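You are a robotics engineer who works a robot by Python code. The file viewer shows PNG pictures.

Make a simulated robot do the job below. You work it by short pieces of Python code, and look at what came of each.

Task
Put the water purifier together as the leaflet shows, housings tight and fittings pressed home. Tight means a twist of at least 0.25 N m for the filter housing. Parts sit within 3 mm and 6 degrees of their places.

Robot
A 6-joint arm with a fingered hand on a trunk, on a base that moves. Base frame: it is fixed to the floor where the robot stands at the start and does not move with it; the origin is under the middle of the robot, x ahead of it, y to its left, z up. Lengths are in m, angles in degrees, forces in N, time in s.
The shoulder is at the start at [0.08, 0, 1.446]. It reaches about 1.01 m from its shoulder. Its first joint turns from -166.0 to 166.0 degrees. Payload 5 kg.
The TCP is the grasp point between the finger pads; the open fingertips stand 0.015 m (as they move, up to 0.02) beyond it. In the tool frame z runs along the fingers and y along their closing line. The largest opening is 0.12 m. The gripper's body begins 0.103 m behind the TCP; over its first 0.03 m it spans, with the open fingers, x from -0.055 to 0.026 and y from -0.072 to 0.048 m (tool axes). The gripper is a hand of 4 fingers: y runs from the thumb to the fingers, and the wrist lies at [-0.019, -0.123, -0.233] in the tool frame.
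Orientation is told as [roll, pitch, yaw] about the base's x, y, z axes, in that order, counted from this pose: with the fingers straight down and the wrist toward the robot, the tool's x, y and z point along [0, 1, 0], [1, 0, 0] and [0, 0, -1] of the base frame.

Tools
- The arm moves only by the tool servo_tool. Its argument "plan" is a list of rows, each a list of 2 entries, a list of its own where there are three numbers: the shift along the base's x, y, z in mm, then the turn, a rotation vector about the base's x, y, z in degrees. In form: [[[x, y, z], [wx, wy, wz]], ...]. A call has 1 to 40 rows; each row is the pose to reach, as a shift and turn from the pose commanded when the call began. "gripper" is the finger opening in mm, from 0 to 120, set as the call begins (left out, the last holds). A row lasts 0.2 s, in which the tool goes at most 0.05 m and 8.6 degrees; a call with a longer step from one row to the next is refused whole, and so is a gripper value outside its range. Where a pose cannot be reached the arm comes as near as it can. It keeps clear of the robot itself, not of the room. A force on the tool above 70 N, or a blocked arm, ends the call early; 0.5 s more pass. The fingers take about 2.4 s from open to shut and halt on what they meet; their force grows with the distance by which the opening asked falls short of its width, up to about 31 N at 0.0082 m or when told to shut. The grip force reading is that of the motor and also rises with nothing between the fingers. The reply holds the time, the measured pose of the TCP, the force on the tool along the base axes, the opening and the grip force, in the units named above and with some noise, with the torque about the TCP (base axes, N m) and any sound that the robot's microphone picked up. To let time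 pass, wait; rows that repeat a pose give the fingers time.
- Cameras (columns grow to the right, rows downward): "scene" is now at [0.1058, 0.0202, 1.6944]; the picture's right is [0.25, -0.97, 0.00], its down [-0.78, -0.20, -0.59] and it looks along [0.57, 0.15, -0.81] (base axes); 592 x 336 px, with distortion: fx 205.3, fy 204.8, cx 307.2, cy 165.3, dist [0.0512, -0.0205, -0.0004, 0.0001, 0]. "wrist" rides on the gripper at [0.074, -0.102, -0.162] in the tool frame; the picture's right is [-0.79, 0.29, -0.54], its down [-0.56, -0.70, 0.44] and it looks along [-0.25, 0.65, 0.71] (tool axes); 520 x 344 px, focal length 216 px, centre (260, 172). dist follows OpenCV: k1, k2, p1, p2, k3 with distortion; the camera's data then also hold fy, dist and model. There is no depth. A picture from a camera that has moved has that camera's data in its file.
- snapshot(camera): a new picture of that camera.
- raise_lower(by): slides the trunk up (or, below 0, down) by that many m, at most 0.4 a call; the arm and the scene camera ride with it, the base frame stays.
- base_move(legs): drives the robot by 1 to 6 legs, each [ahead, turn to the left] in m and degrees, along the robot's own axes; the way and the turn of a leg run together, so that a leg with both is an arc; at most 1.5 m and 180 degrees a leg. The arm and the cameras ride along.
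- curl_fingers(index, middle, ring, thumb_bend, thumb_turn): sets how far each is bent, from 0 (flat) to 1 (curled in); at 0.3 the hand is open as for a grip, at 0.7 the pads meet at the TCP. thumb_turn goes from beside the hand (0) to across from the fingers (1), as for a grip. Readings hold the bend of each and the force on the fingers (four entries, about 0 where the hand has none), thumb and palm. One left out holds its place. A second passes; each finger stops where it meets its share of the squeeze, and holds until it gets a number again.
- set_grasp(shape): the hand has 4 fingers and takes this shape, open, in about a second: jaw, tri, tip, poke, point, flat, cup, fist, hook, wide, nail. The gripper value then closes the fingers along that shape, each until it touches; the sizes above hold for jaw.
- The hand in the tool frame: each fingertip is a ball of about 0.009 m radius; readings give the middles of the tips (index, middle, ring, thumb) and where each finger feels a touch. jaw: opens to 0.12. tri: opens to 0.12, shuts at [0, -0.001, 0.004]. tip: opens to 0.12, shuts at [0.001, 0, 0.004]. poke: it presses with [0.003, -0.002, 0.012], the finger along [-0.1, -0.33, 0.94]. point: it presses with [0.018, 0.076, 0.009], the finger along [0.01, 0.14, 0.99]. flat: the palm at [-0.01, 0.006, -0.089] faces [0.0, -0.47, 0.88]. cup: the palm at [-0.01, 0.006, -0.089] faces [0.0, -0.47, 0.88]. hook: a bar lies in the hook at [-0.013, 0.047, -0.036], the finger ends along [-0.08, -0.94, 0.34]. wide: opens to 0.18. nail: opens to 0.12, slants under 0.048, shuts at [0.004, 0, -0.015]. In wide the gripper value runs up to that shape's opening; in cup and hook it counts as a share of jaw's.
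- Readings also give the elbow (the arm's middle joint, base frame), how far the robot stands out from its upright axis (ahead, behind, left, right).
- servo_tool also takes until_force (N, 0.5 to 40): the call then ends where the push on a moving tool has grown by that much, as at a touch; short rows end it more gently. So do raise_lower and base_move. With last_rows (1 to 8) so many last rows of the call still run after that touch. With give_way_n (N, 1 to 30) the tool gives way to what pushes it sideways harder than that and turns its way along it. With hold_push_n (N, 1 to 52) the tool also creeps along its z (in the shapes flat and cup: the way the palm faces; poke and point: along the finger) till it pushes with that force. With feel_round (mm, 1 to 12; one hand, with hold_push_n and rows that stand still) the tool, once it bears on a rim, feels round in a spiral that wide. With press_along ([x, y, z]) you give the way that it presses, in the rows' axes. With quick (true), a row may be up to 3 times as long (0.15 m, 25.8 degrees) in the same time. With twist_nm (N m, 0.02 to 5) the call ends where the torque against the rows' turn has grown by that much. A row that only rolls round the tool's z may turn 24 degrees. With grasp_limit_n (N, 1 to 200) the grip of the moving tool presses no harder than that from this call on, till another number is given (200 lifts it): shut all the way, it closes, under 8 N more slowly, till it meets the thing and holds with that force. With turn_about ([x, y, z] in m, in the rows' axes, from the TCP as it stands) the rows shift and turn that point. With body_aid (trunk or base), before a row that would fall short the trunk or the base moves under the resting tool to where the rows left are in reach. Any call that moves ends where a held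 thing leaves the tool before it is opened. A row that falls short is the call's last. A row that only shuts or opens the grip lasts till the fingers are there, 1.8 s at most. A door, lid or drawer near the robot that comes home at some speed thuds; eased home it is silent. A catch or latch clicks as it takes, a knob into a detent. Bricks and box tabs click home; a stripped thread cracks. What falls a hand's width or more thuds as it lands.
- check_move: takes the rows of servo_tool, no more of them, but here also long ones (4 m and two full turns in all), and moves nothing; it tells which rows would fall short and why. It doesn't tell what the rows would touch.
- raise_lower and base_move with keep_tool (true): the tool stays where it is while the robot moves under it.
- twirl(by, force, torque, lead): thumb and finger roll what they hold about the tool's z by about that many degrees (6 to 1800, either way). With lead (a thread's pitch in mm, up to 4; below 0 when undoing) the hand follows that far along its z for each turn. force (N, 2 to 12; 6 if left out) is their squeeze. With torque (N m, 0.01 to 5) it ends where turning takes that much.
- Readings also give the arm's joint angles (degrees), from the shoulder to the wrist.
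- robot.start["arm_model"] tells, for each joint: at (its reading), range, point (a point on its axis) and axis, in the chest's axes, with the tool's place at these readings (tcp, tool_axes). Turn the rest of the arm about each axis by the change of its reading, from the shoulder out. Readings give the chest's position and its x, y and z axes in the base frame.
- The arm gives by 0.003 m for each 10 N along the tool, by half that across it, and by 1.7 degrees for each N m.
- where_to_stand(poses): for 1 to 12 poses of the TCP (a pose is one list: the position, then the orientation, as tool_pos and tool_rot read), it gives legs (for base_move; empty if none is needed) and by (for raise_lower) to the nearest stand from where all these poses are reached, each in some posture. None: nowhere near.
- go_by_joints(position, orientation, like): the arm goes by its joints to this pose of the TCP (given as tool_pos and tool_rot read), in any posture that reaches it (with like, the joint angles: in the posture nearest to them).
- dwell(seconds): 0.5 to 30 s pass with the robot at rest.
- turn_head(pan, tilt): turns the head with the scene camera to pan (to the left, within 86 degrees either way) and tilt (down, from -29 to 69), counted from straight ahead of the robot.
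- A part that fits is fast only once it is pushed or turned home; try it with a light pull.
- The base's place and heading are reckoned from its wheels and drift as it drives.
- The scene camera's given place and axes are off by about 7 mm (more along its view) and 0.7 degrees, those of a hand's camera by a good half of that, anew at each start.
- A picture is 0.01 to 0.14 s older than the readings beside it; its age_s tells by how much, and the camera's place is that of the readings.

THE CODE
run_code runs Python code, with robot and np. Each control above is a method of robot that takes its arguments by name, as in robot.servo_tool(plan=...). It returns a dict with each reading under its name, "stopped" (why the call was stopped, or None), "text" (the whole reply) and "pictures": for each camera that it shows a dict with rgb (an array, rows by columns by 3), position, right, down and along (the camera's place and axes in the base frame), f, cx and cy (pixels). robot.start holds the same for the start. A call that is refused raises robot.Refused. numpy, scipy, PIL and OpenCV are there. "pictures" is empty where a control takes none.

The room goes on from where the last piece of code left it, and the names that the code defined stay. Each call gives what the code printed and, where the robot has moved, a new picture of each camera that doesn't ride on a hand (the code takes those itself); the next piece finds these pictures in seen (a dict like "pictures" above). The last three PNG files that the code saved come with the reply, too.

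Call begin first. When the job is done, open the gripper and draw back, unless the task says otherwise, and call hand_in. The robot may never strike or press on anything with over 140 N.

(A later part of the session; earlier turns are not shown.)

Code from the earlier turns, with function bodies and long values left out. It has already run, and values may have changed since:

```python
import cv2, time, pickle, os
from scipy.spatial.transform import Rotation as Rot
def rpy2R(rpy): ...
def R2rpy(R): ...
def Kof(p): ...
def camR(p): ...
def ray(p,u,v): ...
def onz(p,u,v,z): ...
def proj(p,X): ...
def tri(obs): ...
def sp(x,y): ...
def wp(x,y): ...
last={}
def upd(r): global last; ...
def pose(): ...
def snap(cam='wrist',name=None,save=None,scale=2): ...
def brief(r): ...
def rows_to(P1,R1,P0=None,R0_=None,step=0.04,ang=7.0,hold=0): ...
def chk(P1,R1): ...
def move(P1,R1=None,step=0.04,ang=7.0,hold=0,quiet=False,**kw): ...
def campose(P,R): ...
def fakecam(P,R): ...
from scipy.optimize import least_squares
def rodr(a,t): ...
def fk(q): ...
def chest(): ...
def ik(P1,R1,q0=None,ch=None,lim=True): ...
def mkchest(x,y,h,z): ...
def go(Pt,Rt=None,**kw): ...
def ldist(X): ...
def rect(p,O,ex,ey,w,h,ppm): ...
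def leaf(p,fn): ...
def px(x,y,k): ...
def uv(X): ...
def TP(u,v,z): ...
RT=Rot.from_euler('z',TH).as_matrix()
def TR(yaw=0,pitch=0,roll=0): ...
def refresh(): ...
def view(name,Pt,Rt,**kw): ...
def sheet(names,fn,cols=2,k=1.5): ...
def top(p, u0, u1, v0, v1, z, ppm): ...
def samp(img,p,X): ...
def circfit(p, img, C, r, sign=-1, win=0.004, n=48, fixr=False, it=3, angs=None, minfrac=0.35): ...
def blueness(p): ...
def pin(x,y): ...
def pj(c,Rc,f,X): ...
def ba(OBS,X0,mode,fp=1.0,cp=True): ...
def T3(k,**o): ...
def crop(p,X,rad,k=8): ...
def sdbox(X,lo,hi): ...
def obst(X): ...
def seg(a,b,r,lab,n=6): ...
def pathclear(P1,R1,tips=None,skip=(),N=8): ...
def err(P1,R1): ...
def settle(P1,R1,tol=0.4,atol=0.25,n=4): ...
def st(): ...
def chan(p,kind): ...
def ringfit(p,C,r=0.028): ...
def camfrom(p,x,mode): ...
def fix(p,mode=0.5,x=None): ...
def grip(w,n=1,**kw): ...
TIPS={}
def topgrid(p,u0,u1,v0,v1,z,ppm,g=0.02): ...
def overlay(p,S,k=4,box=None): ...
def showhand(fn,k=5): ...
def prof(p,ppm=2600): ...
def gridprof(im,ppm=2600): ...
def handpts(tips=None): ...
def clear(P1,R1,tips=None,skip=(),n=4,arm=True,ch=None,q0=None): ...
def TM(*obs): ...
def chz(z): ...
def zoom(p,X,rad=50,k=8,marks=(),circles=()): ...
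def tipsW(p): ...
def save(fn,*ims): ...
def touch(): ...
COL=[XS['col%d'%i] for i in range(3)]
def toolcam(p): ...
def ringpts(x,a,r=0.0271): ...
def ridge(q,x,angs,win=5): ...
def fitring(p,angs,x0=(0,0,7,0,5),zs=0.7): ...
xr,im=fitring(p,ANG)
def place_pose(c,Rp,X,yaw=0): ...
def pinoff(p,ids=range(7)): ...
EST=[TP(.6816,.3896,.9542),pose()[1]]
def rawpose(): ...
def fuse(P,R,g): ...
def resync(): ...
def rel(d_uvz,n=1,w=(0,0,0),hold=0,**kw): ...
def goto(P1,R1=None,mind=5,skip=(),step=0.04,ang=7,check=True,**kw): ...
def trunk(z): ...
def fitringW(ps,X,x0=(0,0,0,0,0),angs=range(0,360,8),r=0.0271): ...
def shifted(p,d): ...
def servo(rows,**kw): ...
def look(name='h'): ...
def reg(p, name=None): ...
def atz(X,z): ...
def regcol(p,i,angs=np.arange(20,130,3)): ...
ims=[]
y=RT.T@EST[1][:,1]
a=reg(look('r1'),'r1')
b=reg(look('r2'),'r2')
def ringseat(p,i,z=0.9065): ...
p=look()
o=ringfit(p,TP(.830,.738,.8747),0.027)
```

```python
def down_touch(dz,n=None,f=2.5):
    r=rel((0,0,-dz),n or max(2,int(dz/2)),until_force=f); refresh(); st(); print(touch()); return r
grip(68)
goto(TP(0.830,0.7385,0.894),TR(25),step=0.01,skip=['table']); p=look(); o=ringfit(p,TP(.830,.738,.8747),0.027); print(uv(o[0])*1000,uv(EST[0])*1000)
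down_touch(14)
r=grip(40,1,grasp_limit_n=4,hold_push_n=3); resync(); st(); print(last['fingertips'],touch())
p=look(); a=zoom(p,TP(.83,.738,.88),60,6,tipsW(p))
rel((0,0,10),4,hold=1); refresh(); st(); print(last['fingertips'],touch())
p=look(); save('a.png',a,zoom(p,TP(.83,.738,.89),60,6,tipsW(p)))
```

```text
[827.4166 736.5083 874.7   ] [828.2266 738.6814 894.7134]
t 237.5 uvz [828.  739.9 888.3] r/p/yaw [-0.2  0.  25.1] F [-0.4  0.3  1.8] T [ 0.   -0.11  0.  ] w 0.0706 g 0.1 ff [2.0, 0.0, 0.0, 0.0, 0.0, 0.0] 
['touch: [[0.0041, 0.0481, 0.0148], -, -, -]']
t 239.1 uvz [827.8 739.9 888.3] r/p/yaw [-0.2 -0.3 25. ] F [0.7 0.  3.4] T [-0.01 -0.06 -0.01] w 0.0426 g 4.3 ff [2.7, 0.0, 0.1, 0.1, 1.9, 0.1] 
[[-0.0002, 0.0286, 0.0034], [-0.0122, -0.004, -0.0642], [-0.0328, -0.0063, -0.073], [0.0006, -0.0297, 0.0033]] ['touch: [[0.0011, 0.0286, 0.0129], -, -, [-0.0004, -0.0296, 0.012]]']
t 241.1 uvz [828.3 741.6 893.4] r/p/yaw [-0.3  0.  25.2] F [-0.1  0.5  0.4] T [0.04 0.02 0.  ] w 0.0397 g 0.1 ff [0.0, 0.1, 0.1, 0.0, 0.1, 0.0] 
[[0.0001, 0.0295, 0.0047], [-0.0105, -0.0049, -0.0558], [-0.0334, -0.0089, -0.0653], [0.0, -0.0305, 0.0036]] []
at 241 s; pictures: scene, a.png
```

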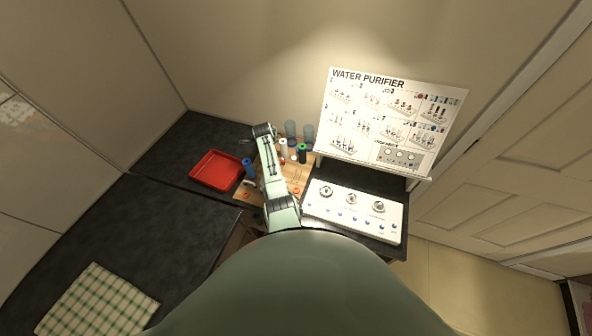

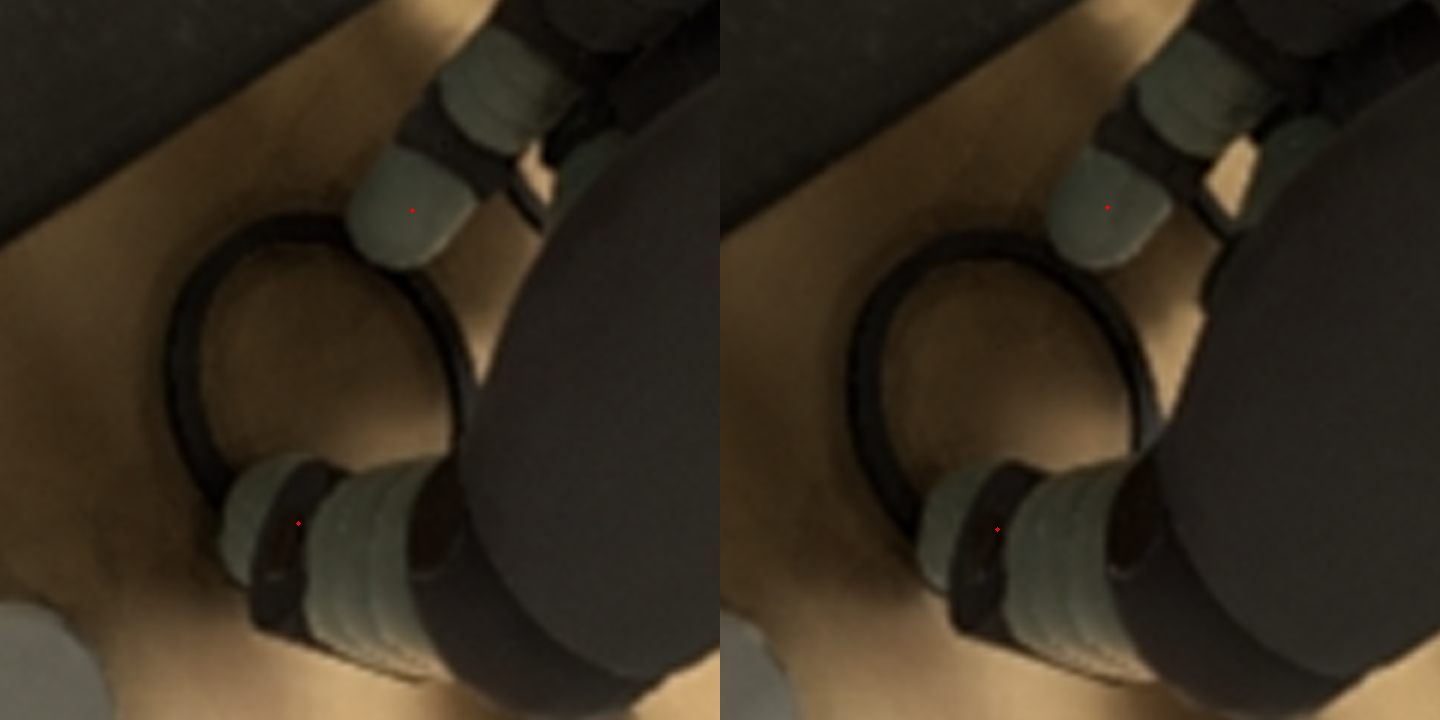

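```python
rel((0,0,35),3,hold=1); refresh()
def nailtips(w):
    t=TIPS['nail',12].copy(); t[0]=[.0045,w/2000+.0095,-.0143]; t[3]=[.0025,-w/2000-.0095,-.0165]; return t
def cordpose(C,yaw,z=0.8665,side=-1,roll=0):
    Rt=TR(yaw,0,roll); X=C+side*0.0271*TR(yaw)[:,1]; X=atz(X,z+0.0155); return X-Rt@[.0035,0,-.0155],Rt
for nm,C,zc in [('B',TP(.829,.738,0),1.45),('A',TP(.921,.7395,0),1.36),('rib',TP(.728,.549,0),1.53)]:
    for side in [-1,1]:
        for yaw in [-30,-15,0,15,30,45]:
            if nm=='A' and side==1: continue
            print(nm,side,yaw,*clear(*cordpose(C,yaw,side=side,z=.8705 if nm=='rib' else .8665),nailtips(16),skip=['table'],n=3,ch=chz(zc)))
for yaw in [-10,0,10]:
  for z in [.887,.92,.96]: print(yaw,z,*clear(TP(.728,.549,z),TR(yaw),TIPS['tip',70],skip=['table'],n=3,ch=chz(1.53)))
```

```text
B -1 -30 [(11, 'capA', 'thumb'), (16, 'white', 'palm'), (25, 'tray', 'thumb')] [-27.  47.   0.  33. -38. -74.  86.]
B -1 -15 [(-6, 'capA', 'thumb'), (11, 'white', 'palm'), (32, 'blue', 'wrist')] [-26.  37.   0.  51. -34. -71.  66.]
B -1 0 [(-14, 'capA', 'thumb'), (9, 'white', 'palm'), (38, 'blue', 'wrist')] [-23.  32.   0.  60. -26. -66.  48.]
B -1 15 [(-7, 'capA', 'thumb'), (3, 'white', 'palm'), (22, 'blue', 'cam')] [-19.  29.   0.  65. -16. -61.  27.]
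B -1 30 [(-7, 'white', 'palm'), (10, 'capA', 'thumb'), (17, 'blue', 'cam')] [-15.  28.   0.  67.  -3. -58.   6.]
B -1 45 [(-18, 'white', 'palm'), (23, 'red', 'thumb'), (26, 'hA', 'palm')] [-11.  30.   0.  64.  10. -58. -17.]
B 1 -30 [(4, 'white', 'palm'), (8, 'hA', 'f2'), (38, 'capA', 'thumb')] [-23.  57.   0.  12. -40. -63.  89.]
B 1 -15 [(-1, 'hA', 'f2'), (10, 'white', 'palm'), (37, 'capA', 'thumb')] [-21.  45.   0.  37. -34. -63.  67.]
B 1 0 [(3, 'hA', 'palm'), (11, 'white', 'palm'), (37, 'capA', 'thumb')] [-19.  41.   0.  45. -27. -58.  48.]
B 1 15 [(11, 'white', 'palm'), (12, 'hA', 'palm'), (37, 'capA', 'thumb')] [-17.  39.   0.  48. -16. -53.  28.]
B 1 30 [(14, 'white', 'palm'), (23, 'hA', 'palm'), (39, 'capA', 'thumb')] [-15.  39.   0.  48.  -3. -50.   6.]
B 1 45 [(13, 'white', 'wrist'), (26, 'hA', 'palm'), (41, 'capA', 'thumb')] [-13.  41.   0.  44.  10. -49. -17.]
A -1 -30 [(3, 'hA', 'f2'), (12, 'wall', 'f0'), (51, 'white', 'palm')] [nan nan nan nan nan nan nan]
A -1 -15 [(-3, 'hA', 'palm'), (11, 'wall', 'f0'), (37, 'white', 'palm')] [-20.  52.   0.  38. -32. -69.  61.]
A -1 0 [(-5, 'hA', 'palm'), (12, 'wall', 'f0'), (24, 'white', 'palm')] [-18.  46.   0.  50. -23. -67.  41.]
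A -1 15 [(-10, 'hA', 'palm'), (9, 'wall', 'f2'), (16, 'white', 'wrist')] [-14.  43.   0.  55. -13. -63.  21.]
A -1 30 [(-21, 'hA', 'palm'), (0, 'wall', 'f2'), (11, 'white', 'wrist')] [-11.  43.   0.  56.  -0. -61.   0.]
A -1 45 [(-31, 'hA', 'palm'), (-7, 'wall', 'f2'), (18, 'white', 'wrist')] [ -7.  45.   0.  51.  12. -61. -21.]
rib -1 -30 [(-1, 'hC', 'wrist'), (1, 'u2b', 'thumb'), (19, 'manifold', 'f2')] [-20.  10.   0.  82. -35. -79.  73.]
rib -1 -15 [(10, 'hC', 'cam'), (16, 'tap', 'wrist'), (17, 'u2b', 'thumb')] [-17.   5.   0.  87. -30. -70.  56.]
rib -1 0 [(-4, 'hC', 'cam'), (14, 'tap', 'wrist'), (20, 'manifold', 'f2')] [-12.   2.   0.  91. -21. -62.  37.]
rib -1 15 [(-4, 'hC', 'cam'), (15, 'manifold', 'f2'), (27, 'tap', 'wrist')] [ -7.   1.   0.  93.  -8. -57.  13.]
rib -1 30 [(5, 'tap', 'cam'), (8, 'tapS', 'cam'), (14, 'manifold', 'f2')] [ -1.   1.   0.  92.   7. -57. -11.]
rib -1 45 [(8, 'tap', 'cam'), (11, 'tapS', 'cam'), (13, 'manifold', 'thumb')] [  4.   4.   0.  89.  20. -61. -34.]
rib 1 -30 [(7, 'manifold', 'f2'), (8, 'green', 'palm'), (20, 'leg', 'f1')] [-14.  13.   0.  77. -34. -75.  68.]
rib 1 -15 [(-7, 'green', 'f0'), (10, 'leg', 'f2'), (16, 'manifold', 'f2')] [-12.  10.   0.  81. -28. -66.  52.]
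rib 1 0 [(-15, 'green', 'f0'), (12, 'leg', 'palm'), (20, 'hC', 'cam')] [ -9.   9.   0.  83. -19. -59.  33.]
rib 1 15 [(-9, 'green', 'f1'), (10, 'hC', 'cam'), (13, 'capC', 'f0')] [ -5.   8.   0.  83.  -7. -55.  12.]
rib 1 30 [(-18, 'green', 'f2'), (10, 'capC', 'f0'), (12, 'hC', 'cam')] [ -2.   9.   0.  82.   6. -55. -10.]
rib 1 45 [(-17, 'green', 'palm'), (9, 'red', 'f0'), (13, 'leaflet', 'palm')] [  1.  11.   0.  80.  18. -58. -31.]
-10 0.887 [(5, 'green', 'f0'), (26, 'u2b', 'thumb'), (27, 'hC', 'cam')] [-13.   7.   0.  88. -26. -68.  47.]
-10 0.92 [(5, 'green', 'f0'), (7, 'leaflet', 'palm'), (30, 'u2b', 'thumb')] [-13.   7.   0.  93. -25. -73.  44.]
-10 0.96 [(4, 'leaflet', 'palm'), (8, 'green', 'f0'), (35, 'leg', 'f2')] [-13.   8.   0.  99. -25. -79.  42.]
0 0.887 [(5, 'green', 'f0'), (15, 'hC', 'cam'), (29, 'leaflet', 'palm')] [-11.   5.   0.  90. -20. -63.  34.]
0 0.92 [(5, 'green', 'f0'), (5, 'leaflet', 'palm'), (32, 'leg', 'f2')] [-11.   5.   0.  95. -19. -69.  32.]
0 0.96 [(2, 'leaflet', 'palm'), (9, 'green', 'f0'), (32, 'leg', 'f2')] [-11.   6.   0. 101. -18. -75.  30.]
10 0.887 [(9, 'green', 'f0'), (13, 'hC', 'cam'), (27, 'leaflet', 'palm')] [ -8.   5.   0.  91. -12. -60.  20.]
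10 0.92 [(7, 'leaflet', 'palm'), (9, 'green', 'f0'), (32, 'leg', 'palm')] [ -8.   5.   0.  96. -11. -65.  19.]
10 0.96 [(5, 'leaflet', 'palm'), (12, 'green', 'f0'), (33, 'leg', 'f2')] [ -8.   5.   0. 102. -11. -72.  18.]
at 243 s; pictures: scene
```

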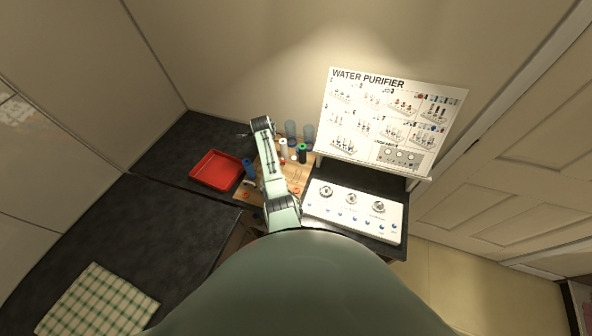

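```python
goto(TP(0.82,0.75,1.03),TR(15))
upd(robot.set_grasp(shape='nail')); grip(16); refresh(); print(last['fingertips'],last['width'])
trunk(1.39)
C=TP(.829,.738,0)
Pt,Rt=cordpose(C,-30); print(clear(Pt,Rt,skip=['table']))
goto(atz(Pt,1.02),Rt)
goto(atz(Pt,0.90),Rt,step=0.025); st()
p=look(); o=ringfit(p,TP(.829,.738,.8747),0.027); print(uv(o[0])*1000,o[1:],uv(p['tool'][0])*1000,[uv(t)*1000 for t in tipsW(p)])
save('a.png',zoom(p,TP(.81,.745,.89),70,6,tipsW(p),[(o[0],0.027)]))
```

```text
[[0.0039, 0.0177, -0.0149], [-0.0123, -0.0036, -0.0553], [-0.0325, -0.0089, -0.0646], [0.0027, -0.0175, -0.0166]] 0.0175
([(11, 'capA', 'thumb'), (16, 'white', 'palm'), (25, 'tray', 'thumb'), (38, 'blue', 'wrist')], array([-27.,  44.,   0.,  49., -36., -84.,  78.]))
t 255.4 uvz [805.  748.2 898. ] r/p/yaw [  0.    0.2 -30. ] F [ 0.  -0.  -0.3] T [ 0.01 -0.03  0.01] w 0.0175 g 0.1 ff [0.0, 0.0, 0.0, 0.1, 0.0, 0.0] 
[827.1249 738.7352 874.7   ] (np.float64(0.02715728752503577), np.float64(0.2915537660019146), np.float64(0.6666666666666666), np.float64(0.006259185463972701)) [804.3367 748.1705 898.383 ] [array([822.0304, 742.1079, 913.6185]), array([790.581 , 759.2262, 915.0459])]
at 255 s; pictures: scene, a.png
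```

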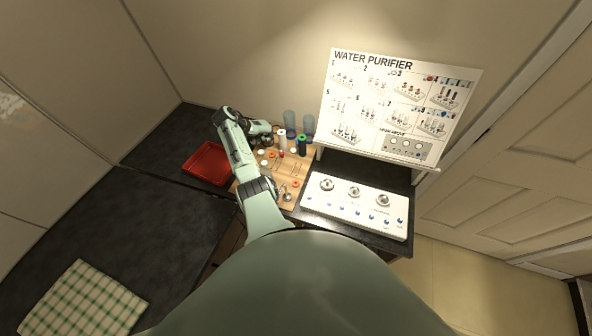

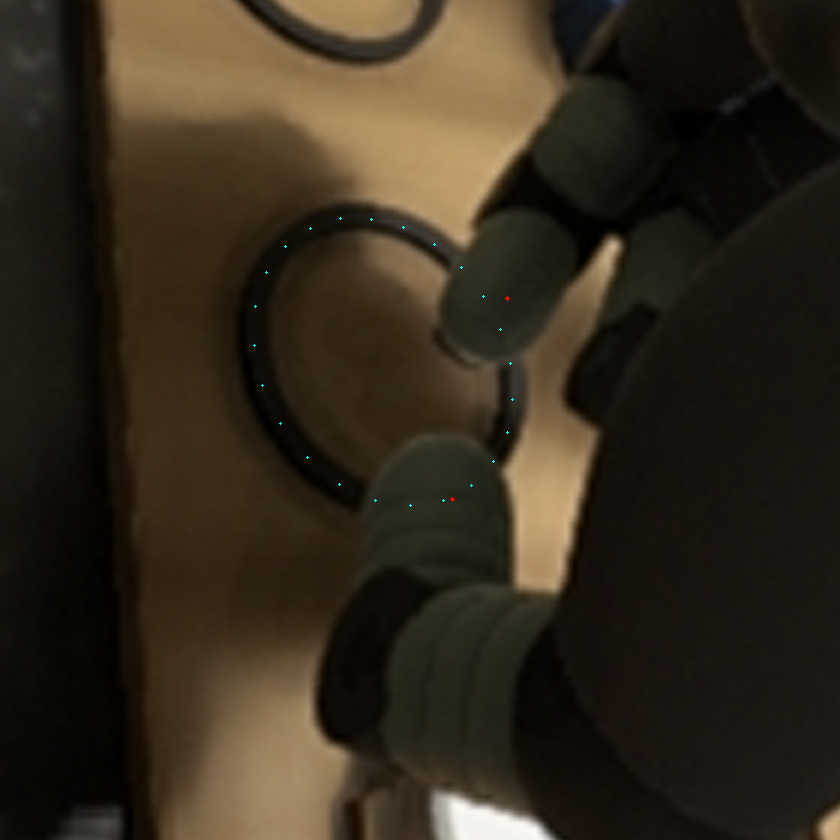

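```python
rel((-2.2,1.4,-24),4,hold=1); refresh(); p=look(); a=zoom(p,TP(.81,.745,.88),50,5,tipsW(p)); print([uv(t)*1000 for t in tipsW(p)])
down_touch(14,f=3)
r=grip(0,1,grasp_limit_n=5,hold_push_n=3); resync(); st(); print(last['fingertips'],touch())
p=look(); b=zoom(p,TP(.81,.745,.88),50,5,tipsW(p))
rel((0,0,16),3,hold=1); refresh(); st(); print(last['fingertips'],touch())
p=look(); save('a.png',a,b,zoom(p,TP(.81,.745,.896),50,5,tipsW(p)))
```

```text
[array([819.9283, 744.1118, 889.6594]), array([788.4641, 761.1995, 891.1269])]
t 259.7 uvz [801.6 749.8 866.3] r/p/yaw [  0.1   0.2 -29.9] F [-0.4  0.1  0.8] T [-0.01 -0.06  0.01] w 0.0151 g 0.1 ff [2.2, 0.1, 0.0, 0.1, 0.1, 0.0] 
['touch: [[0.0095, 0.0108, -0.0067], -, -, -]']
t 261.5 uvz [801.2 750.4 866.1] r/p/yaw [  0.1   0.3 -30. ] F [0.5 0.3 2. ] T [ 0.03 -0.04  0.01] w 0.0001 g 4.8 ff [5.9, 0.1, 0.0, 0.0, 3.8, 0.0] 
[[0.0051, 0.0089, -0.0147], [-0.0123, -0.0046, -0.0642], [-0.0333, -0.0084, -0.0732], [0.0029, -0.0103, -0.017]] ['touch: [[0.0025, 0.0046, -0.0062], -, -, [0.0, -0.0033, -0.0087]]']
t 263.0 uvz [800.9 749.9 880.1] r/p/yaw [  0.    0.4 -30. ] F [0.1 0.2 0. ] T [-0.    0.01 -0.02] w 0.0 g 4.6 ff [3.6, 0.0, 0.0, 0.1, 3.5, 0.0] 
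[[0.0053, 0.0088, -0.0151], [-0.0112, -0.0035, -0.0678], [-0.0331, -0.0056, -0.0762], [0.0029, -0.0103, -0.017]] ['touch: [[0.0007, 0.002, -0.0078], -, -, [-0.0001, -0.0021, -0.0078]]']
at 263 s; pictures: scene, a.png
```

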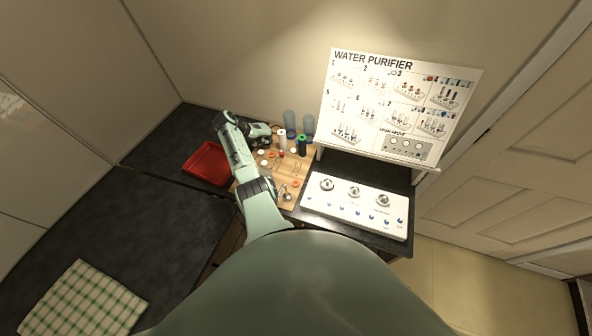

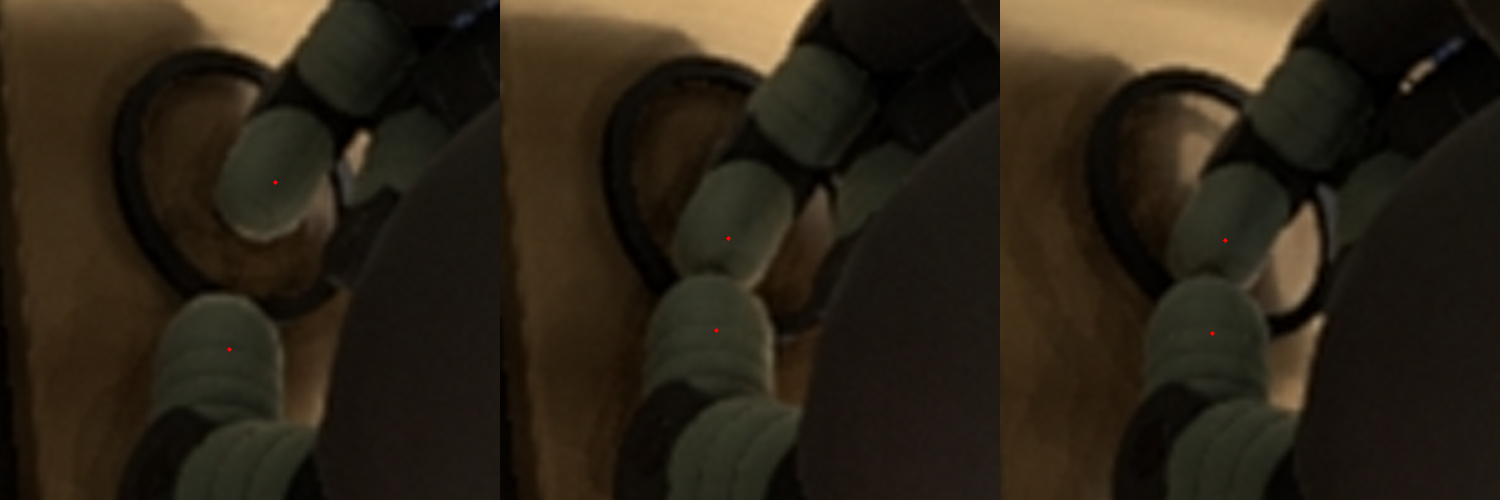

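```python
goto(atz(EST[0],1.045),step=0.02,mind=0)
goto(TP(0.70,0.62,1.06),TR(-10),step=0.03); st()
trunk(1.50)
goto(TP(0.65,0.42,1.05),TR(-10),step=0.03)
goto(TP(0.615,0.30,0.94),TR(-10),step=0.025); st(); print(touch())
p=look('rg')
def fitring2(p,angs,x0,c0):
    q=toolcam(p); x=np.array(x0,float)
    for it in range(4):
        E=[e for e in ridge(q,x,angs,7 if it==0 else 2) if e[3]>0.8]
        A=np.array([e[0] for e in E]);Q=np.array([e[1] for e in E]);N=np.array([e[2] for e in E])
        def f(x):
            Rr=Rot.from_rotvec(np.radians([x[3],x[4],0])).as_matrix(); l=Rr.T@(np.array(c0)-x[:3])
            return np.r_[((proj(q,ringpts(x,A))-Q)*N).sum(1)/0.25,(np.hypot(l[0],l[1])-27.1)/1.5,l[2]/0.8]
        o=least_squares(f,x,loss='cauchy');x=o.x
    print('ring',x.round(2),'sd',np.sqrt(np.diag(np.linalg.inv(o.jac.T@o.jac))).round(2),'n',len(E),'med',np.median(np.abs(o.fun[:-2]))*.25,o.fun[-2:])
    im=crop(q,np.array(x0[:3])/1000,50,8).copy();q0=proj(q,np.array(x0[:3])/1000)[0]
    for c in Q: cv2.circle(im,tuple(((c-q0+50)*8).round().astype(int)),2,(255,0,0),-1)
    for c in proj(q,ringpts(x,np.linspace(0,6.28,60))): cv2.circle(im,tuple(((c-q0+50)*8).round().astype(int)),1,(0,255,255),-1)
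    return x,im
xr,im=fitring2(p,list(range(-55,75,5))+list(range(165,235,5)),[3,26,-4,5,0],[1,-1,-7]); save('a.png',im)
```

```text
t 268.3 uvz [ 698.6  620.1 1057.5] r/p/yaw [-0.  -0.3 -9.9] F [ 0.1 -0.2 -0.1] T [0.03 0.04 0.  ] w 0.0 g 5.1 ff [3.7, 0.1, 0.1, 0.1, 3.7, 0.0] 
NOT MOVED would fall short: row 7, 8 (row 7: the arm would meet the robot's body; short by 0.025 m and 0.0 degrees; the last pose is in reach with the trunk moved by -0.05 m; with body_aid the robot looks for a place from which the rows are in reach)
fingertips at the last pose, as now bent (base frame): [[0.693, 0.041, 0.956], [0.674, 0.033, 1.009], [0.66, 0.016, 1.017], [0.676, 0.048, 0.958]]
Traceback (most recent call last):
  File "code61", line 6, in <module>
    goto(TP(0.615,0.30,0.94),TR(-10),step=0.025); st(); print(touch())
    ~~~~^^^^^^^^^^^^^^^^^^^^^^^^^^^^^^^^^^^^^^^^
  File "code45", line 29, in goto
    if not t.startswith('every row'): print('NOT MOVED',t); raise RuntimeError('unreachable')
                                                            ^^^^^^^^^^^^^^^^^^^^^^^^^^^^^^^^^
RuntimeError: unreachable
at 274 s; pictures: scene
```

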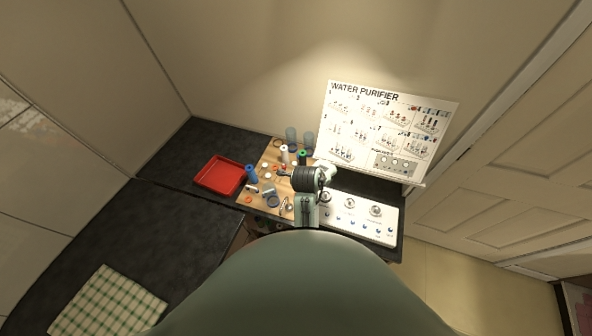

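```python
trunk(1.43)
goto(TP(0.62,0.30,0.935),TR(-10),step=0.025); st(); print(touch(),last['joint angles'])
p=look('rg')
def fitring2(p,angs,x0,c0):
    q=toolcam(p); x=np.array(x0,float)
    for it in range(4):
        E=[e for e in ridge(q,x,angs,7 if it==0 else 2) if e[3]>0.8]
        A=np.array([e[0] for e in E]);Q=np.array([e[1] for e in E]);N=np.array([e[2] for e in E])
        def f(x):
            Rr=Rot.from_rotvec(np.radians([x[3],x[4],0])).as_matrix(); l=Rr.T@(np.array(c0)-x[:3])
            return np.r_[((proj(q,ringpts(x,A))-Q)*N).sum(1)/0.25,(np.hypot(l[0],l[1])-27.1)/1.5,l[2]/0.8]
        o=least_squares(f,x,loss='cauchy');x=o.x
    print('ring',x.round(2),'sd',np.sqrt(np.diag(np.linalg.inv(o.jac.T@o.jac))).round(2),'n',len(E),'med',np.median(np.abs(o.fun[:-2]))*.25,o.fun[-2:])
    im=crop(q,np.array(x0[:3])/1000,50,8).copy();q0=proj(q,np.array(x0[:3])/1000)[0]
    for c in Q: cv2.circle(im,tuple(((c-q0+50)*8).round().astype(int)),2,(255,0,0),-1)
    for c in proj(q,ringpts(x,np.linspace(0,6.28,60))): cv2.circle(im,tuple(((c-q0+50)*8).round().astype(int)),1,(0,255,255),-1)
    return x,im
xr,im=fitring2(p,list(range(-55,75,5))+list(range(165,235,5)),[3,26,-4,5,0],[1,-1,-7]); save('a.png',im)
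```

```text
t 278.2 uvz [620.3 300.2 934.7] r/p/yaw [ -0.1   0.  -10. ] F [ 0.1 -0.1 -0.4] T [ 0.    0.   -0.01] w 0.0 g 5.1 ff [3.5, 0.0, 0.0, 0.0, 3.3, 0.1] 
['touch: [[0.0009, 0.0015, -0.0081], -, -, [-0.0002, -0.0022, -0.0084]]'] [23.0, -13.3, 0.0, 134.6, -4.2, -84.6, 5.7]
ring [ 4.32 25.07 -4.89  1.1  -1.97] sd [0.22 0.46 0.49 0.62 0.57] n 40 med 0.10073565365266135 [-0.5175 -1.8592]
at 278 s; pictures: scene, a.png
```

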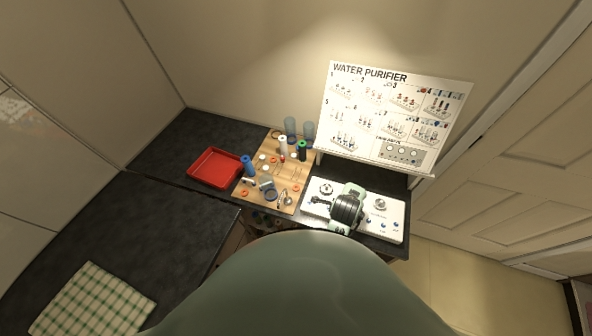

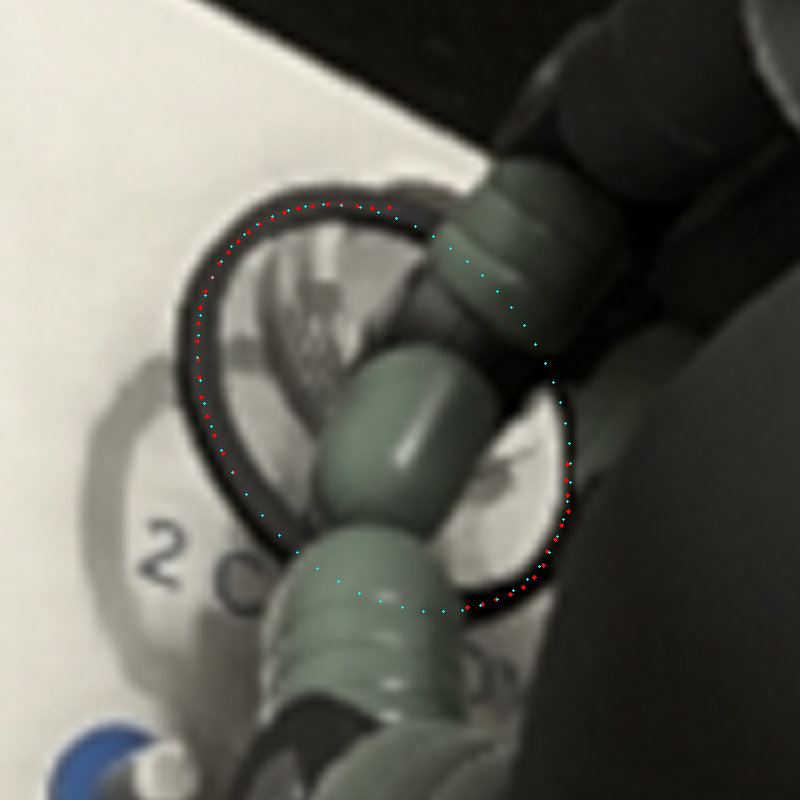

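```python
Rp=Rot.from_rotvec(np.radians([xr[3],xr[4],0])).as_matrix(); cr=xr[:3]/1000
rel((0,0,20),1)
Pt,Rt=place_pose(cr,Rp,atz(COL[1],0.955),-10); goto(Pt,Rt,step=0.015); p=reg(look())
Pt,Rt=place_pose(cr,Rp,atz(COL[1],0.9405),-10); goto(Pt,Rt,step=0.005,skip=['c2'],until_force=2); st(); p=reg(look()); P,R=p['tool']
o=circfit(p,chan(p,'lum'),COL[1],0.0201,+1,win=0.002,fixr=True); print(uv(P+R@cr-COL[1])*1000, None if o is None else (uv(o[0]-COL[1])*1000,o[1:]),touch())
save('a.png',zoom(p,P+R@cr,50,9,tipsW(p),[(COL[1],0.0201),(P+R@cr,0.0271)]))
```

```text
reg [(1, array([-0.3, -0.2])), (2, array([-0.4, -0.3])), (3, array([-0.4,  0.2])), (4, array([-0.5, -0.4]))]
t 282.0 uvz [657.1 280.9 935.8] r/p/yaw [  2.1  -0.9 -10. ] F [0.  0.2 0.1] T [0.02 0.01 0.04] w 0.0 g 5.2 ff [3.4, 0.0, 0.0, 0.0, 3.5, 0.0] 
reg [(1, array([ 0.2, -1.6])), (2, array([ 0.1, -1.6])), (3, array([ 0.1, -1.1])), (4, array([ 0. , -1.6])), (5, array([ 0.1, -2.8]))]
[-0.2459  1.5702 21.8359] (array([0.4528, 0.0827, 0.    ]), (0.0201, np.float64(0.24915688377272205), np.float64(0.4166666666666667))) ['touch: [[0.0009, 0.0012, -0.0078], -, -, [-0.0006, -0.0023, -0.008]]']
at 282 s; pictures: scene, a.png
```

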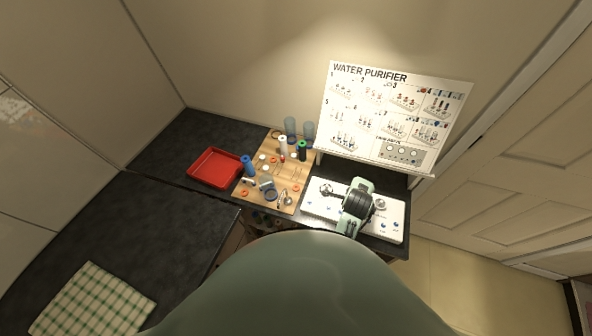

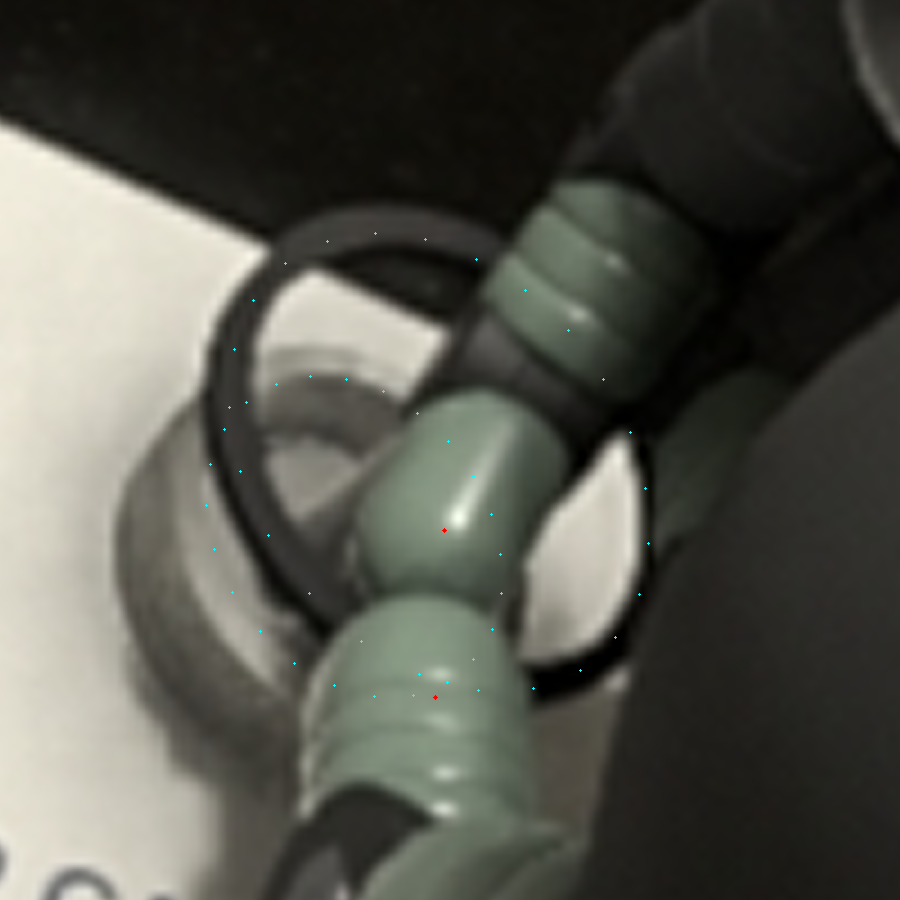

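```python
rel((0.4,-1.5,-1.0),1,hold=1); refresh(); p=reg(look()); P,R=p['tool']; print(uv(P+R@cr-COL[1])*1000,touch())
d=uv(P+R@cr-COL[1])*1000
if np.hypot(d[0],d[1])>0.6:
    rel((-d[0],-d[1],0),1,hold=1); refresh(); p=reg(look()); P,R=p['tool']; print(uv(P+R@cr-COL[1])*1000)
r=grip(14); refresh(); st(); print(touch())
rel((0,0,25),2,hold=1)
goto(TP(0.66,0.20,0.965),TR(0),step=0.03); a=reg(look('r1'),'r1')
goto(TP(0.66,0.15,0.96),TR(20),step=0.03); b=reg(look('r2'),'r2')
save('a.png',zoom(a,COL[1],40,8),zoom(b,COL[1],40,8))
```

```text
reg [(1, array([ 0.2, -0.5])), (2, array([ 0.1, -0.7])), (3, array([ 0.2, -0.3])), (4, array([ 0.1, -1.1])), (5, array([ 0.1, -2.3]))]
[-0.4152  0.3386 20.7301] ['touch: [[0.0006, 0.0004, -0.0081], -, -, [-0.0006, -0.0014, -0.0084]]']
t 285.3 uvz [656.3 280.3 936.4] r/p/yaw [  2.1  -0.9 -10. ] F [-1.   0.1  1.6] T [ 0.   -0.05  0.02] w 0.0141 g 0.1 ff [2.0, 0.1, 0.1, 0.1, 0.1, 0.0] 
['touch: [[0.0049, 0.0208, -0.0058], -, -, -]']
reg [(1, array([-0.1, -0.5])), (2, array([-0. , -0.3])), (3, array([-0. , -0.5])), (4, array([-0.3, -0.5])), (5, array([-0.5, -1. ])), (6, array([-0.4, -1.3]))]
reg [(1, array([-0.2, -0.7])), (2, array([-0.3, -0.5])), (3, array([-0.1, -0.3])), (4, array([0.1, 0. ])), (5, array([-0. , -0.2])), (6, array([-0.3, -0.1]))]
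at 289 s; pictures: scene, a.png
```

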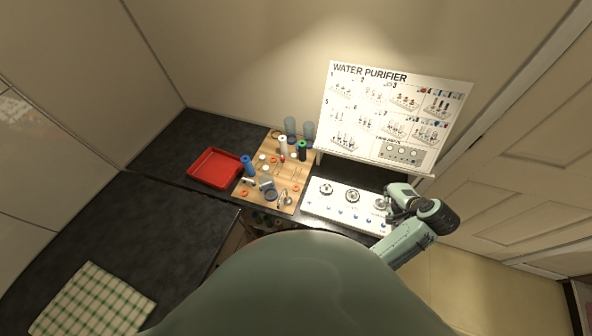

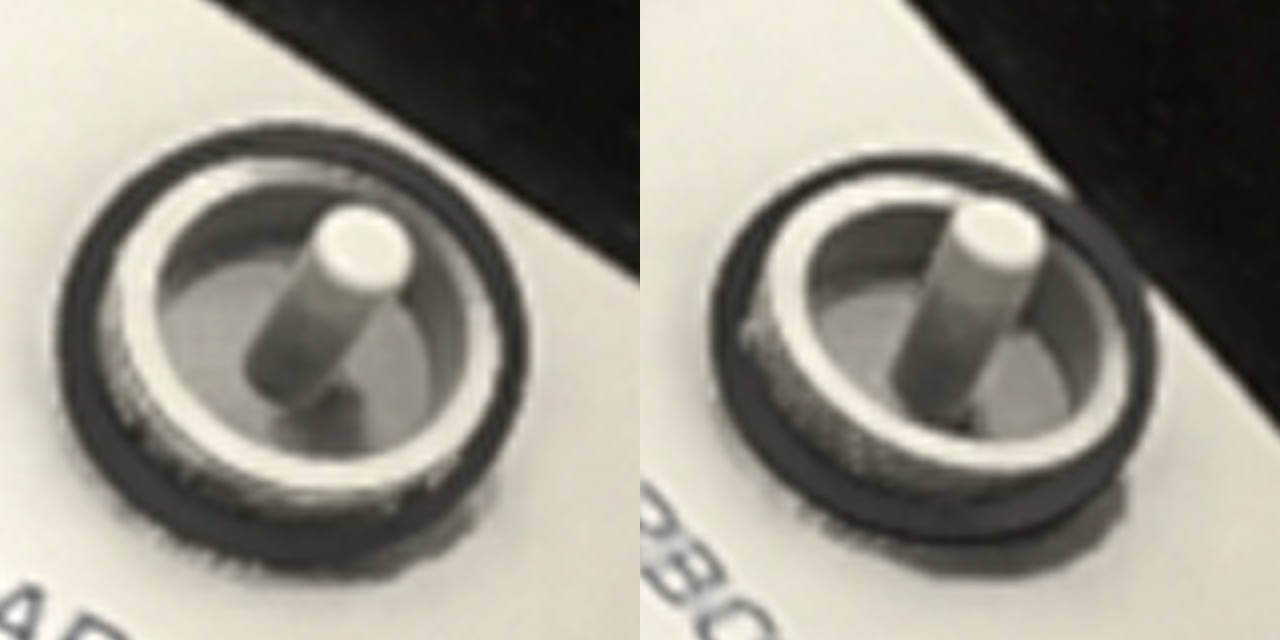

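```python
x,ims=fitringW([a,b],COL[1],[-1,0,-5,0,-14],angs=range(0,360,6)); save('a.png',*ims)
```

```text
ring [ -1.08   0.28  -3.75   2.64 -16.72] [57, 50] 0.2315708387906799
at 289 s; pictures: a.png
```

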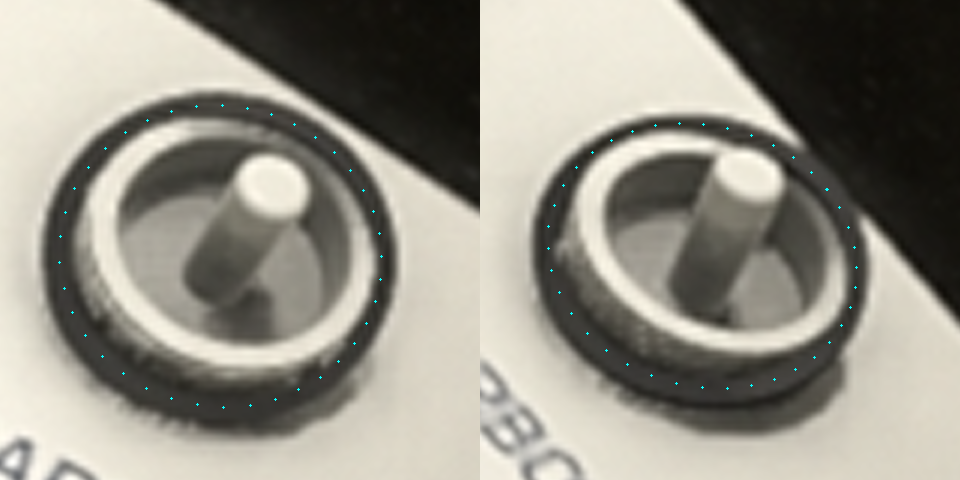

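```python
goto(TP(0.66,0.25,0.99),TR(9)); upd(robot.set_grasp(shape='tip')); grip(42); refresh(); print(last['fingertips'])
trunk(1.37)
th=np.array(last['fingertips'][3]); ix=np.array(last['fingertips'][0])
ydir=TR(9)[:,1]
def thumbpose(rad,z,pitch): Rt=TR(9,pitch); return atz(COL[1]-rad*ydir,z)-Rt@th,Rt
Pt,Rt=thumbpose(0.0345,0.945,-20); print(uv(Pt+Rt@ix-COL[1])*1000)
goto(Pt,Rt,step=0.02,skip=['c2']); p=reg(look())
Pt,Rt=thumbpose(0.0345,0.922,-20); goto(Pt,Rt,step=0.006,skip=['c2','manifold'],until_force=2); p=reg(look()); print([uv(t-atz(COL[1],0))*1000 for t in tipsW(p)],touch())
down_touch(7,7,f=1.8); p=reg(look()); print([uv(t-atz(COL[1],0))*1000 for t in tipsW(p)])
save('a.png',zoom(p,COL[1],50,8,tipsW(p)))
```

```text
[[-0.0003, 0.0302, 0.0051], [-0.0103, -0.0045, -0.0566], [-0.0324, -0.0078, -0.0646], [-0.0001, -0.0316, 0.0027]]
[24.1248  3.6185 44.8144]
reg [(1, array([ 0.5, -0.3])), (2, array([ 0.5, -0.4]))]
reg [(1, array([-0.2, -1.1])), (2, array([-0.2, -1.2]))]
[array([ 24.4938,   4.562 , 940.9088]), array([-33.9611,  -4.826 , 920.2491])] ['touch: [-, -, -, [0.0011, -0.0229, 0.0068]]']
t 302.3 uvz [677.5 278.2 933.4] r/p/yaw [ -0.2 -19.9   9. ] F [-1.2 -0.7  0.9] T [ 0.01  0.07 -0.01] w 0.0421 g 0.1 ff [0.0, 0.0, 0.0, 0.0, 2.0, 0.0] 
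['touch: [-, -, -, [0.0011, -0.0248, 0.008]]']
reg [(1, array([ 0.5, -1.3])), (2, array([ 0.4, -1.3]))]
[array([ 24.5162,   3.7745, 938.9199]), array([-33.4465,  -4.107 , 918.9113])]
at 302 s; pictures: scene, a.png
```

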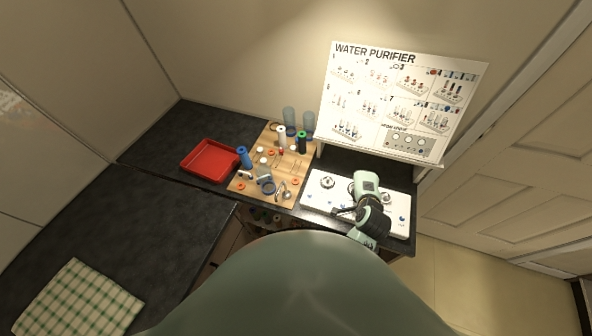

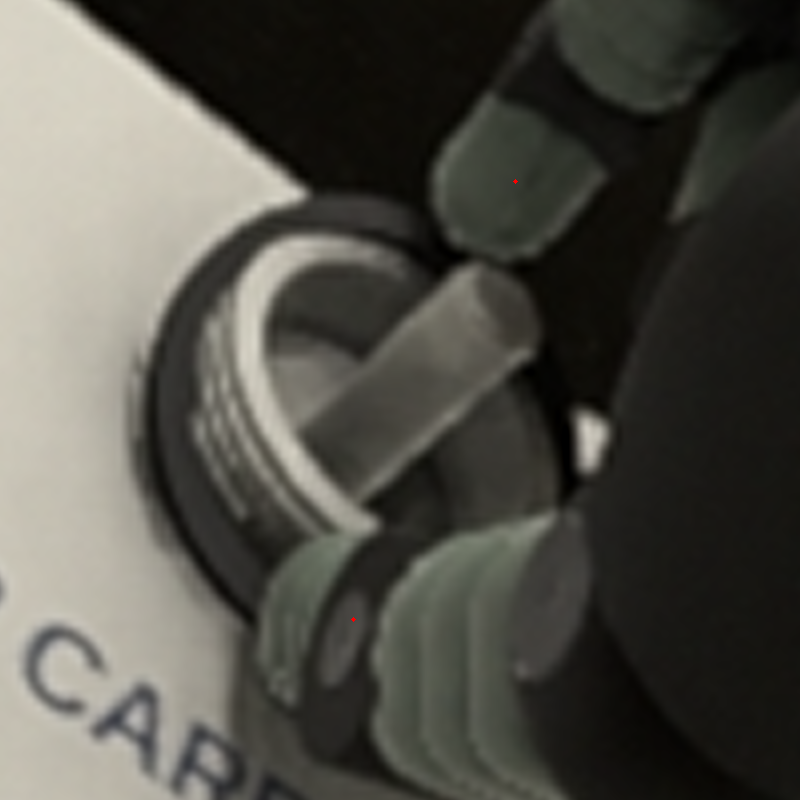

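```python
y=RT.T@ydir
rel(-1.5*y,1,hold=1); down_touch(5,5,f=1.8); p=reg(look()); print([uv(t-atz(COL[1],0))*1000 for t in tipsW(p)])
ax=RT.T@TR(9)[:,0]
ims=[]
for k in range(3):
    Rt=Rot.from_rotvec(np.radians(3.0)*TR(9)[:,0]).as_matrix()@EST[1]; Pt=EST[0]+EST[1]@th-Rt@th
    r=servo(rows_to(Pt,Rt,EST[0],EST[1],step=0.0006,ang=1,hold=1),until_force=4); refresh(); st(); print(touch())
    p=look(); print([uv(t-atz(COL[1],0))*1000 for t in tipsW(p)]); ims.append(zoom(p,COL[1],42,6,tipsW(p)))
    if r['stopped']: break
save('a.png',*ims)
```

```text
t 304.3 uvz [676.9 279.8 933.4] r/p/yaw [ -0.2 -20.    9. ] F [-0.1 -0.8  0.7] T [-0.02  0.06  0.07] w 0.0421 g 0.0 ff [0.0, 0.0, 0.1, 0.1, 0.7, 0.1] 
['touch: [-, -, -, [-0.0003, -0.0277, 0.0108]]']
reg [(1, array([ 1.3, -0.3])), (2, array([ 1.3, -0.4]))]
[array([ 23.1354,   4.2715, 938.6736]), array([-35.0568,  -3.6929, 919.0242])]
t 305.9 uvz [677.9 279.8 931.3] r/p/yaw [ -0.2 -17.2   8.6] F [-0.7  0.3  0.6] T [0.01 0.02 0.01] w 0.0428 g 0.1 ff [0.2, 0.1, 0.0, 0.1, 0.7, 0.0] 
['touch: [-, -, -, [0.0001, -0.0278, 0.0115]]']
[array([ 24.9385,   4.0642, 935.3294]), array([-34.8397,  -4.6335, 918.779 ])]
t 307.5 uvz [677.6 280.4 930.2] r/p/yaw [ -0.3 -14.2   8.7] F [-0.  -0.   0.6] T [ 0.01  0.   -0.01] w 0.0427 g 0.0 ff [0.1, 0.1, 0.0, 0.0, 0.4, 0.0] 
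['touch: [-, -, -, [0.0031, -0.0313, 0.0132]]']
[array([ 25.6881,   4.1765, 932.2875]), array([-33.8356,  -4.7419, 919.4433])]
t 309.6 uvz [678.7 279.  928.6] r/p/yaw [ -0.3 -11.4   9. ] F [-0.2  0.2  0.4] T [-0.02  0.    0.02] w 0.0424 g 0.0 ff [0.6, 0.1, 0.0, 0.0, 0.1, 0.1] 
['touch: [[0.0, 0.0258, 0.0116], -, -, -]']
[array([ 26.4468,   3.1828, 929.4494]), array([-34.31  ,  -6.4841, 919.3625])]
at 310 s; pictures: scene, a.png
```

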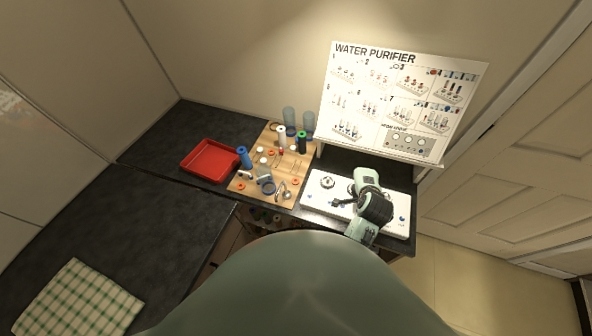

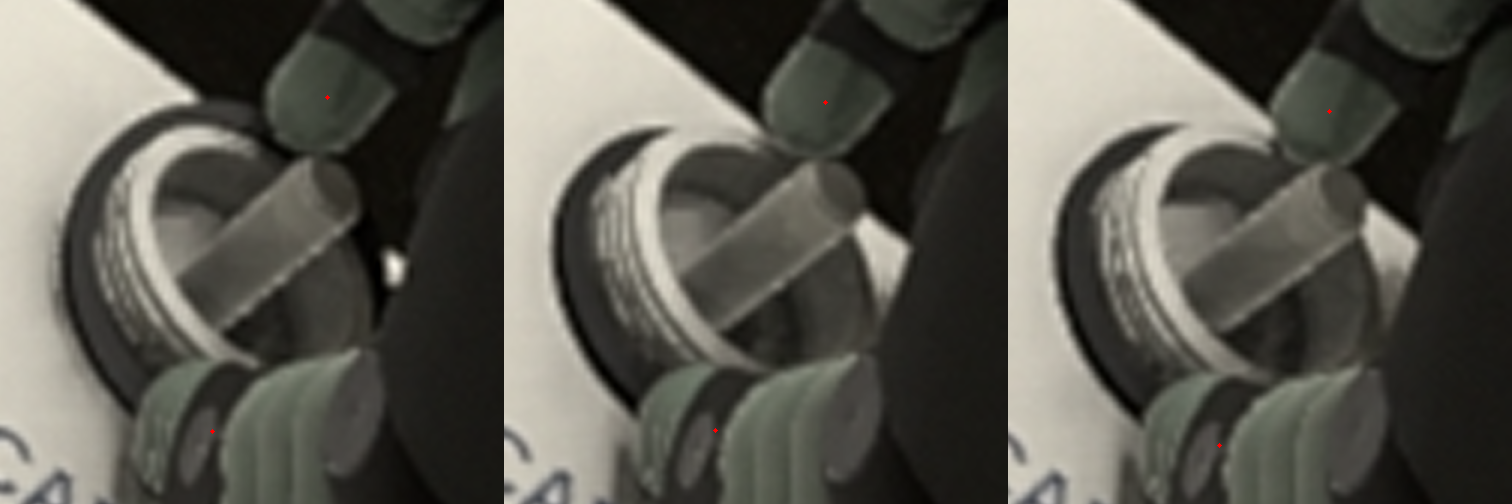

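```python
rel((-1,0,12),2); goto(TP(0.66,0.20,0.97),TR(0),step=0.02,mind=0); a=reg(look('r1'),'r1'); print(ringseat(a,1),ringseat(a,0))
save('a.png',zoom(a,COL[1],40,8))
C=TP(.9205,.7395,0)
for zc in [1.36,1.30,1.24]:
    for yaw,roll in [(-45,0),(-38,0),(-30,0),(-20,0),(-20,-6),(-10,-8),(0,-10)]:
        print(zc,yaw,roll,*clear(*cordpose(C,yaw,roll=roll),nailtips(16),skip=['table'],n=3,ch=chz(zc),q0=[-20,50,0,40,-30,-70,60]))
```

```text
reg [(1, array([-0. , -0.7])), (2, array([-0.1, -0.7])), (3, array([ 0., -1.])), (4, array([-0.2, -1.1])), (5, array([-0.4, -1.7]))]
(array([-0.2,  1.1]), np.float64(29.2), np.float64(0.1)) (array([-1.4,  0. ]), np.float64(30.0), np.float64(0.16))
1.36 -45 0 [(9, 'hA', 'f2'), (15, 'wall', 'f0'), (58, 'white', 'palm')] [nan nan nan nan nan nan nan]
1.36 -38 0 [(6, 'hA', 'f2'), (14, 'wall', 'f0'), (56, 'white', 'palm')] [nan nan nan nan nan nan nan]
1.36 -30 0 [(3, 'hA', 'f2'), (13, 'wall', 'f0'), (51, 'white', 'palm')] [nan nan nan nan nan nan nan]
1.36 -20 0 [(-1, 'hA', 'palm'), (12, 'wall', 'f0'), (42, 'white', 'palm')] [-21.  56.   0.  30. -34. -69.  68.]
1.36 -20 -6 [(5, 'hA', 'f2'), (11, 'wall', 'f0'), (55, 'white', 'palm')] [nan nan nan nan nan nan nan]
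1.36 -10 -8 [(7, 'hA', 'f2'), (11, 'wall', 'f0'), (50, 'white', 'palm')] [-21.  58.   0.  26. -35. -68.  57.]
1.36 0 -10 [(9, 'hA', 'f2'), (12, 'wall', 'f0'), (44, 'white', 'palm')] [-20.  52.   0.  38. -32. -68.  43.]
1.3 -45 0 [(9, 'hA', 'f2'), (15, 'wall', 'f0'), (58, 'white', 'palm')] [nan nan nan nan nan nan nan]
1.3 -38 0 [(6, 'hA', 'f2'), (14, 'wall', 'f0'), (56, 'white', 'palm')] [nan nan nan nan nan nan nan]
1.3 -30 0 [(3, 'hA', 'f2'), (13, 'wall', 'f0'), (51, 'white', 'palm')] [-22.  62.   0.  27. -36. -78.  76.]
1.3 -20 0 [(-1, 'hA', 'palm'), (12, 'wall', 'f0'), (26, 'tapS2', 'upper')] [-21.  54.   0.  43. -32. -79.  61.]
1.3 -20 -6 [(5, 'hA', 'f2'), (11, 'wall', 'f0'), (55, 'white', 'palm')] [-22.  61.   0.  30. -36. -78.  63.]
1.3 -10 -8 [(7, 'hA', 'f2'), (11, 'wall', 'f0'), (33, 'tapS2', 'upper')] [-21.  55.   0.  41. -33. -78.  50.]
1.3 0 -10 [(9, 'hA', 'f2'), (10, 'tapS2', 'upper'), (12, 'wall', 'f0')] [-20.  52.   0.  49. -30. -77.  37.]
1.24 -45 0 [(9, 'hA', 'f2'), (15, 'wall', 'f0'), (58, 'white', 'palm')] [nan nan nan nan nan nan nan]
1.24 -38 0 [(6, 'hA', 'f2'), (14, 'wall', 'f0'), (56, 'white', 'palm')] [-23.  71.   0.  18. -37. -83.  83.]
1.24 -30 0 [(3, 'hA', 'f2'), (13, 'wall', 'f0'), (14, 'tapS2', 'upper')] [-22.  61.   0.  39. -35. -87.  69.]
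1.24 -20 0 [(-25, 'tapS2', 'upper'), (-15, 'tapS', 'upper'), (-4, 'hC', 'fore')] [-21.  56.   0.  51. -32. -86.  57.]
1.24 -20 -6 [(5, 'hA', 'f2'), (10, 'tapS2', 'upper'), (11, 'wall', 'f0')] [-22.  61.   0.  40. -35. -87.  57.]
1.24 -10 -8 [(-19, 'tapS2', 'upper'), (-11, 'tapS', 'upper'), (-1, 'hC', 'fore')] [-21.  57.   0.  49. -32. -86.  45.]
1.24 0 -10 [(-39, 'tapS2', 'upper'), (-26, 'tapS', 'upper'), (-15, 'hC', 'fore')] [-20.  53.   0.  55. -30. -84.  33.]
at 313 s; pictures: scene, a.png
```

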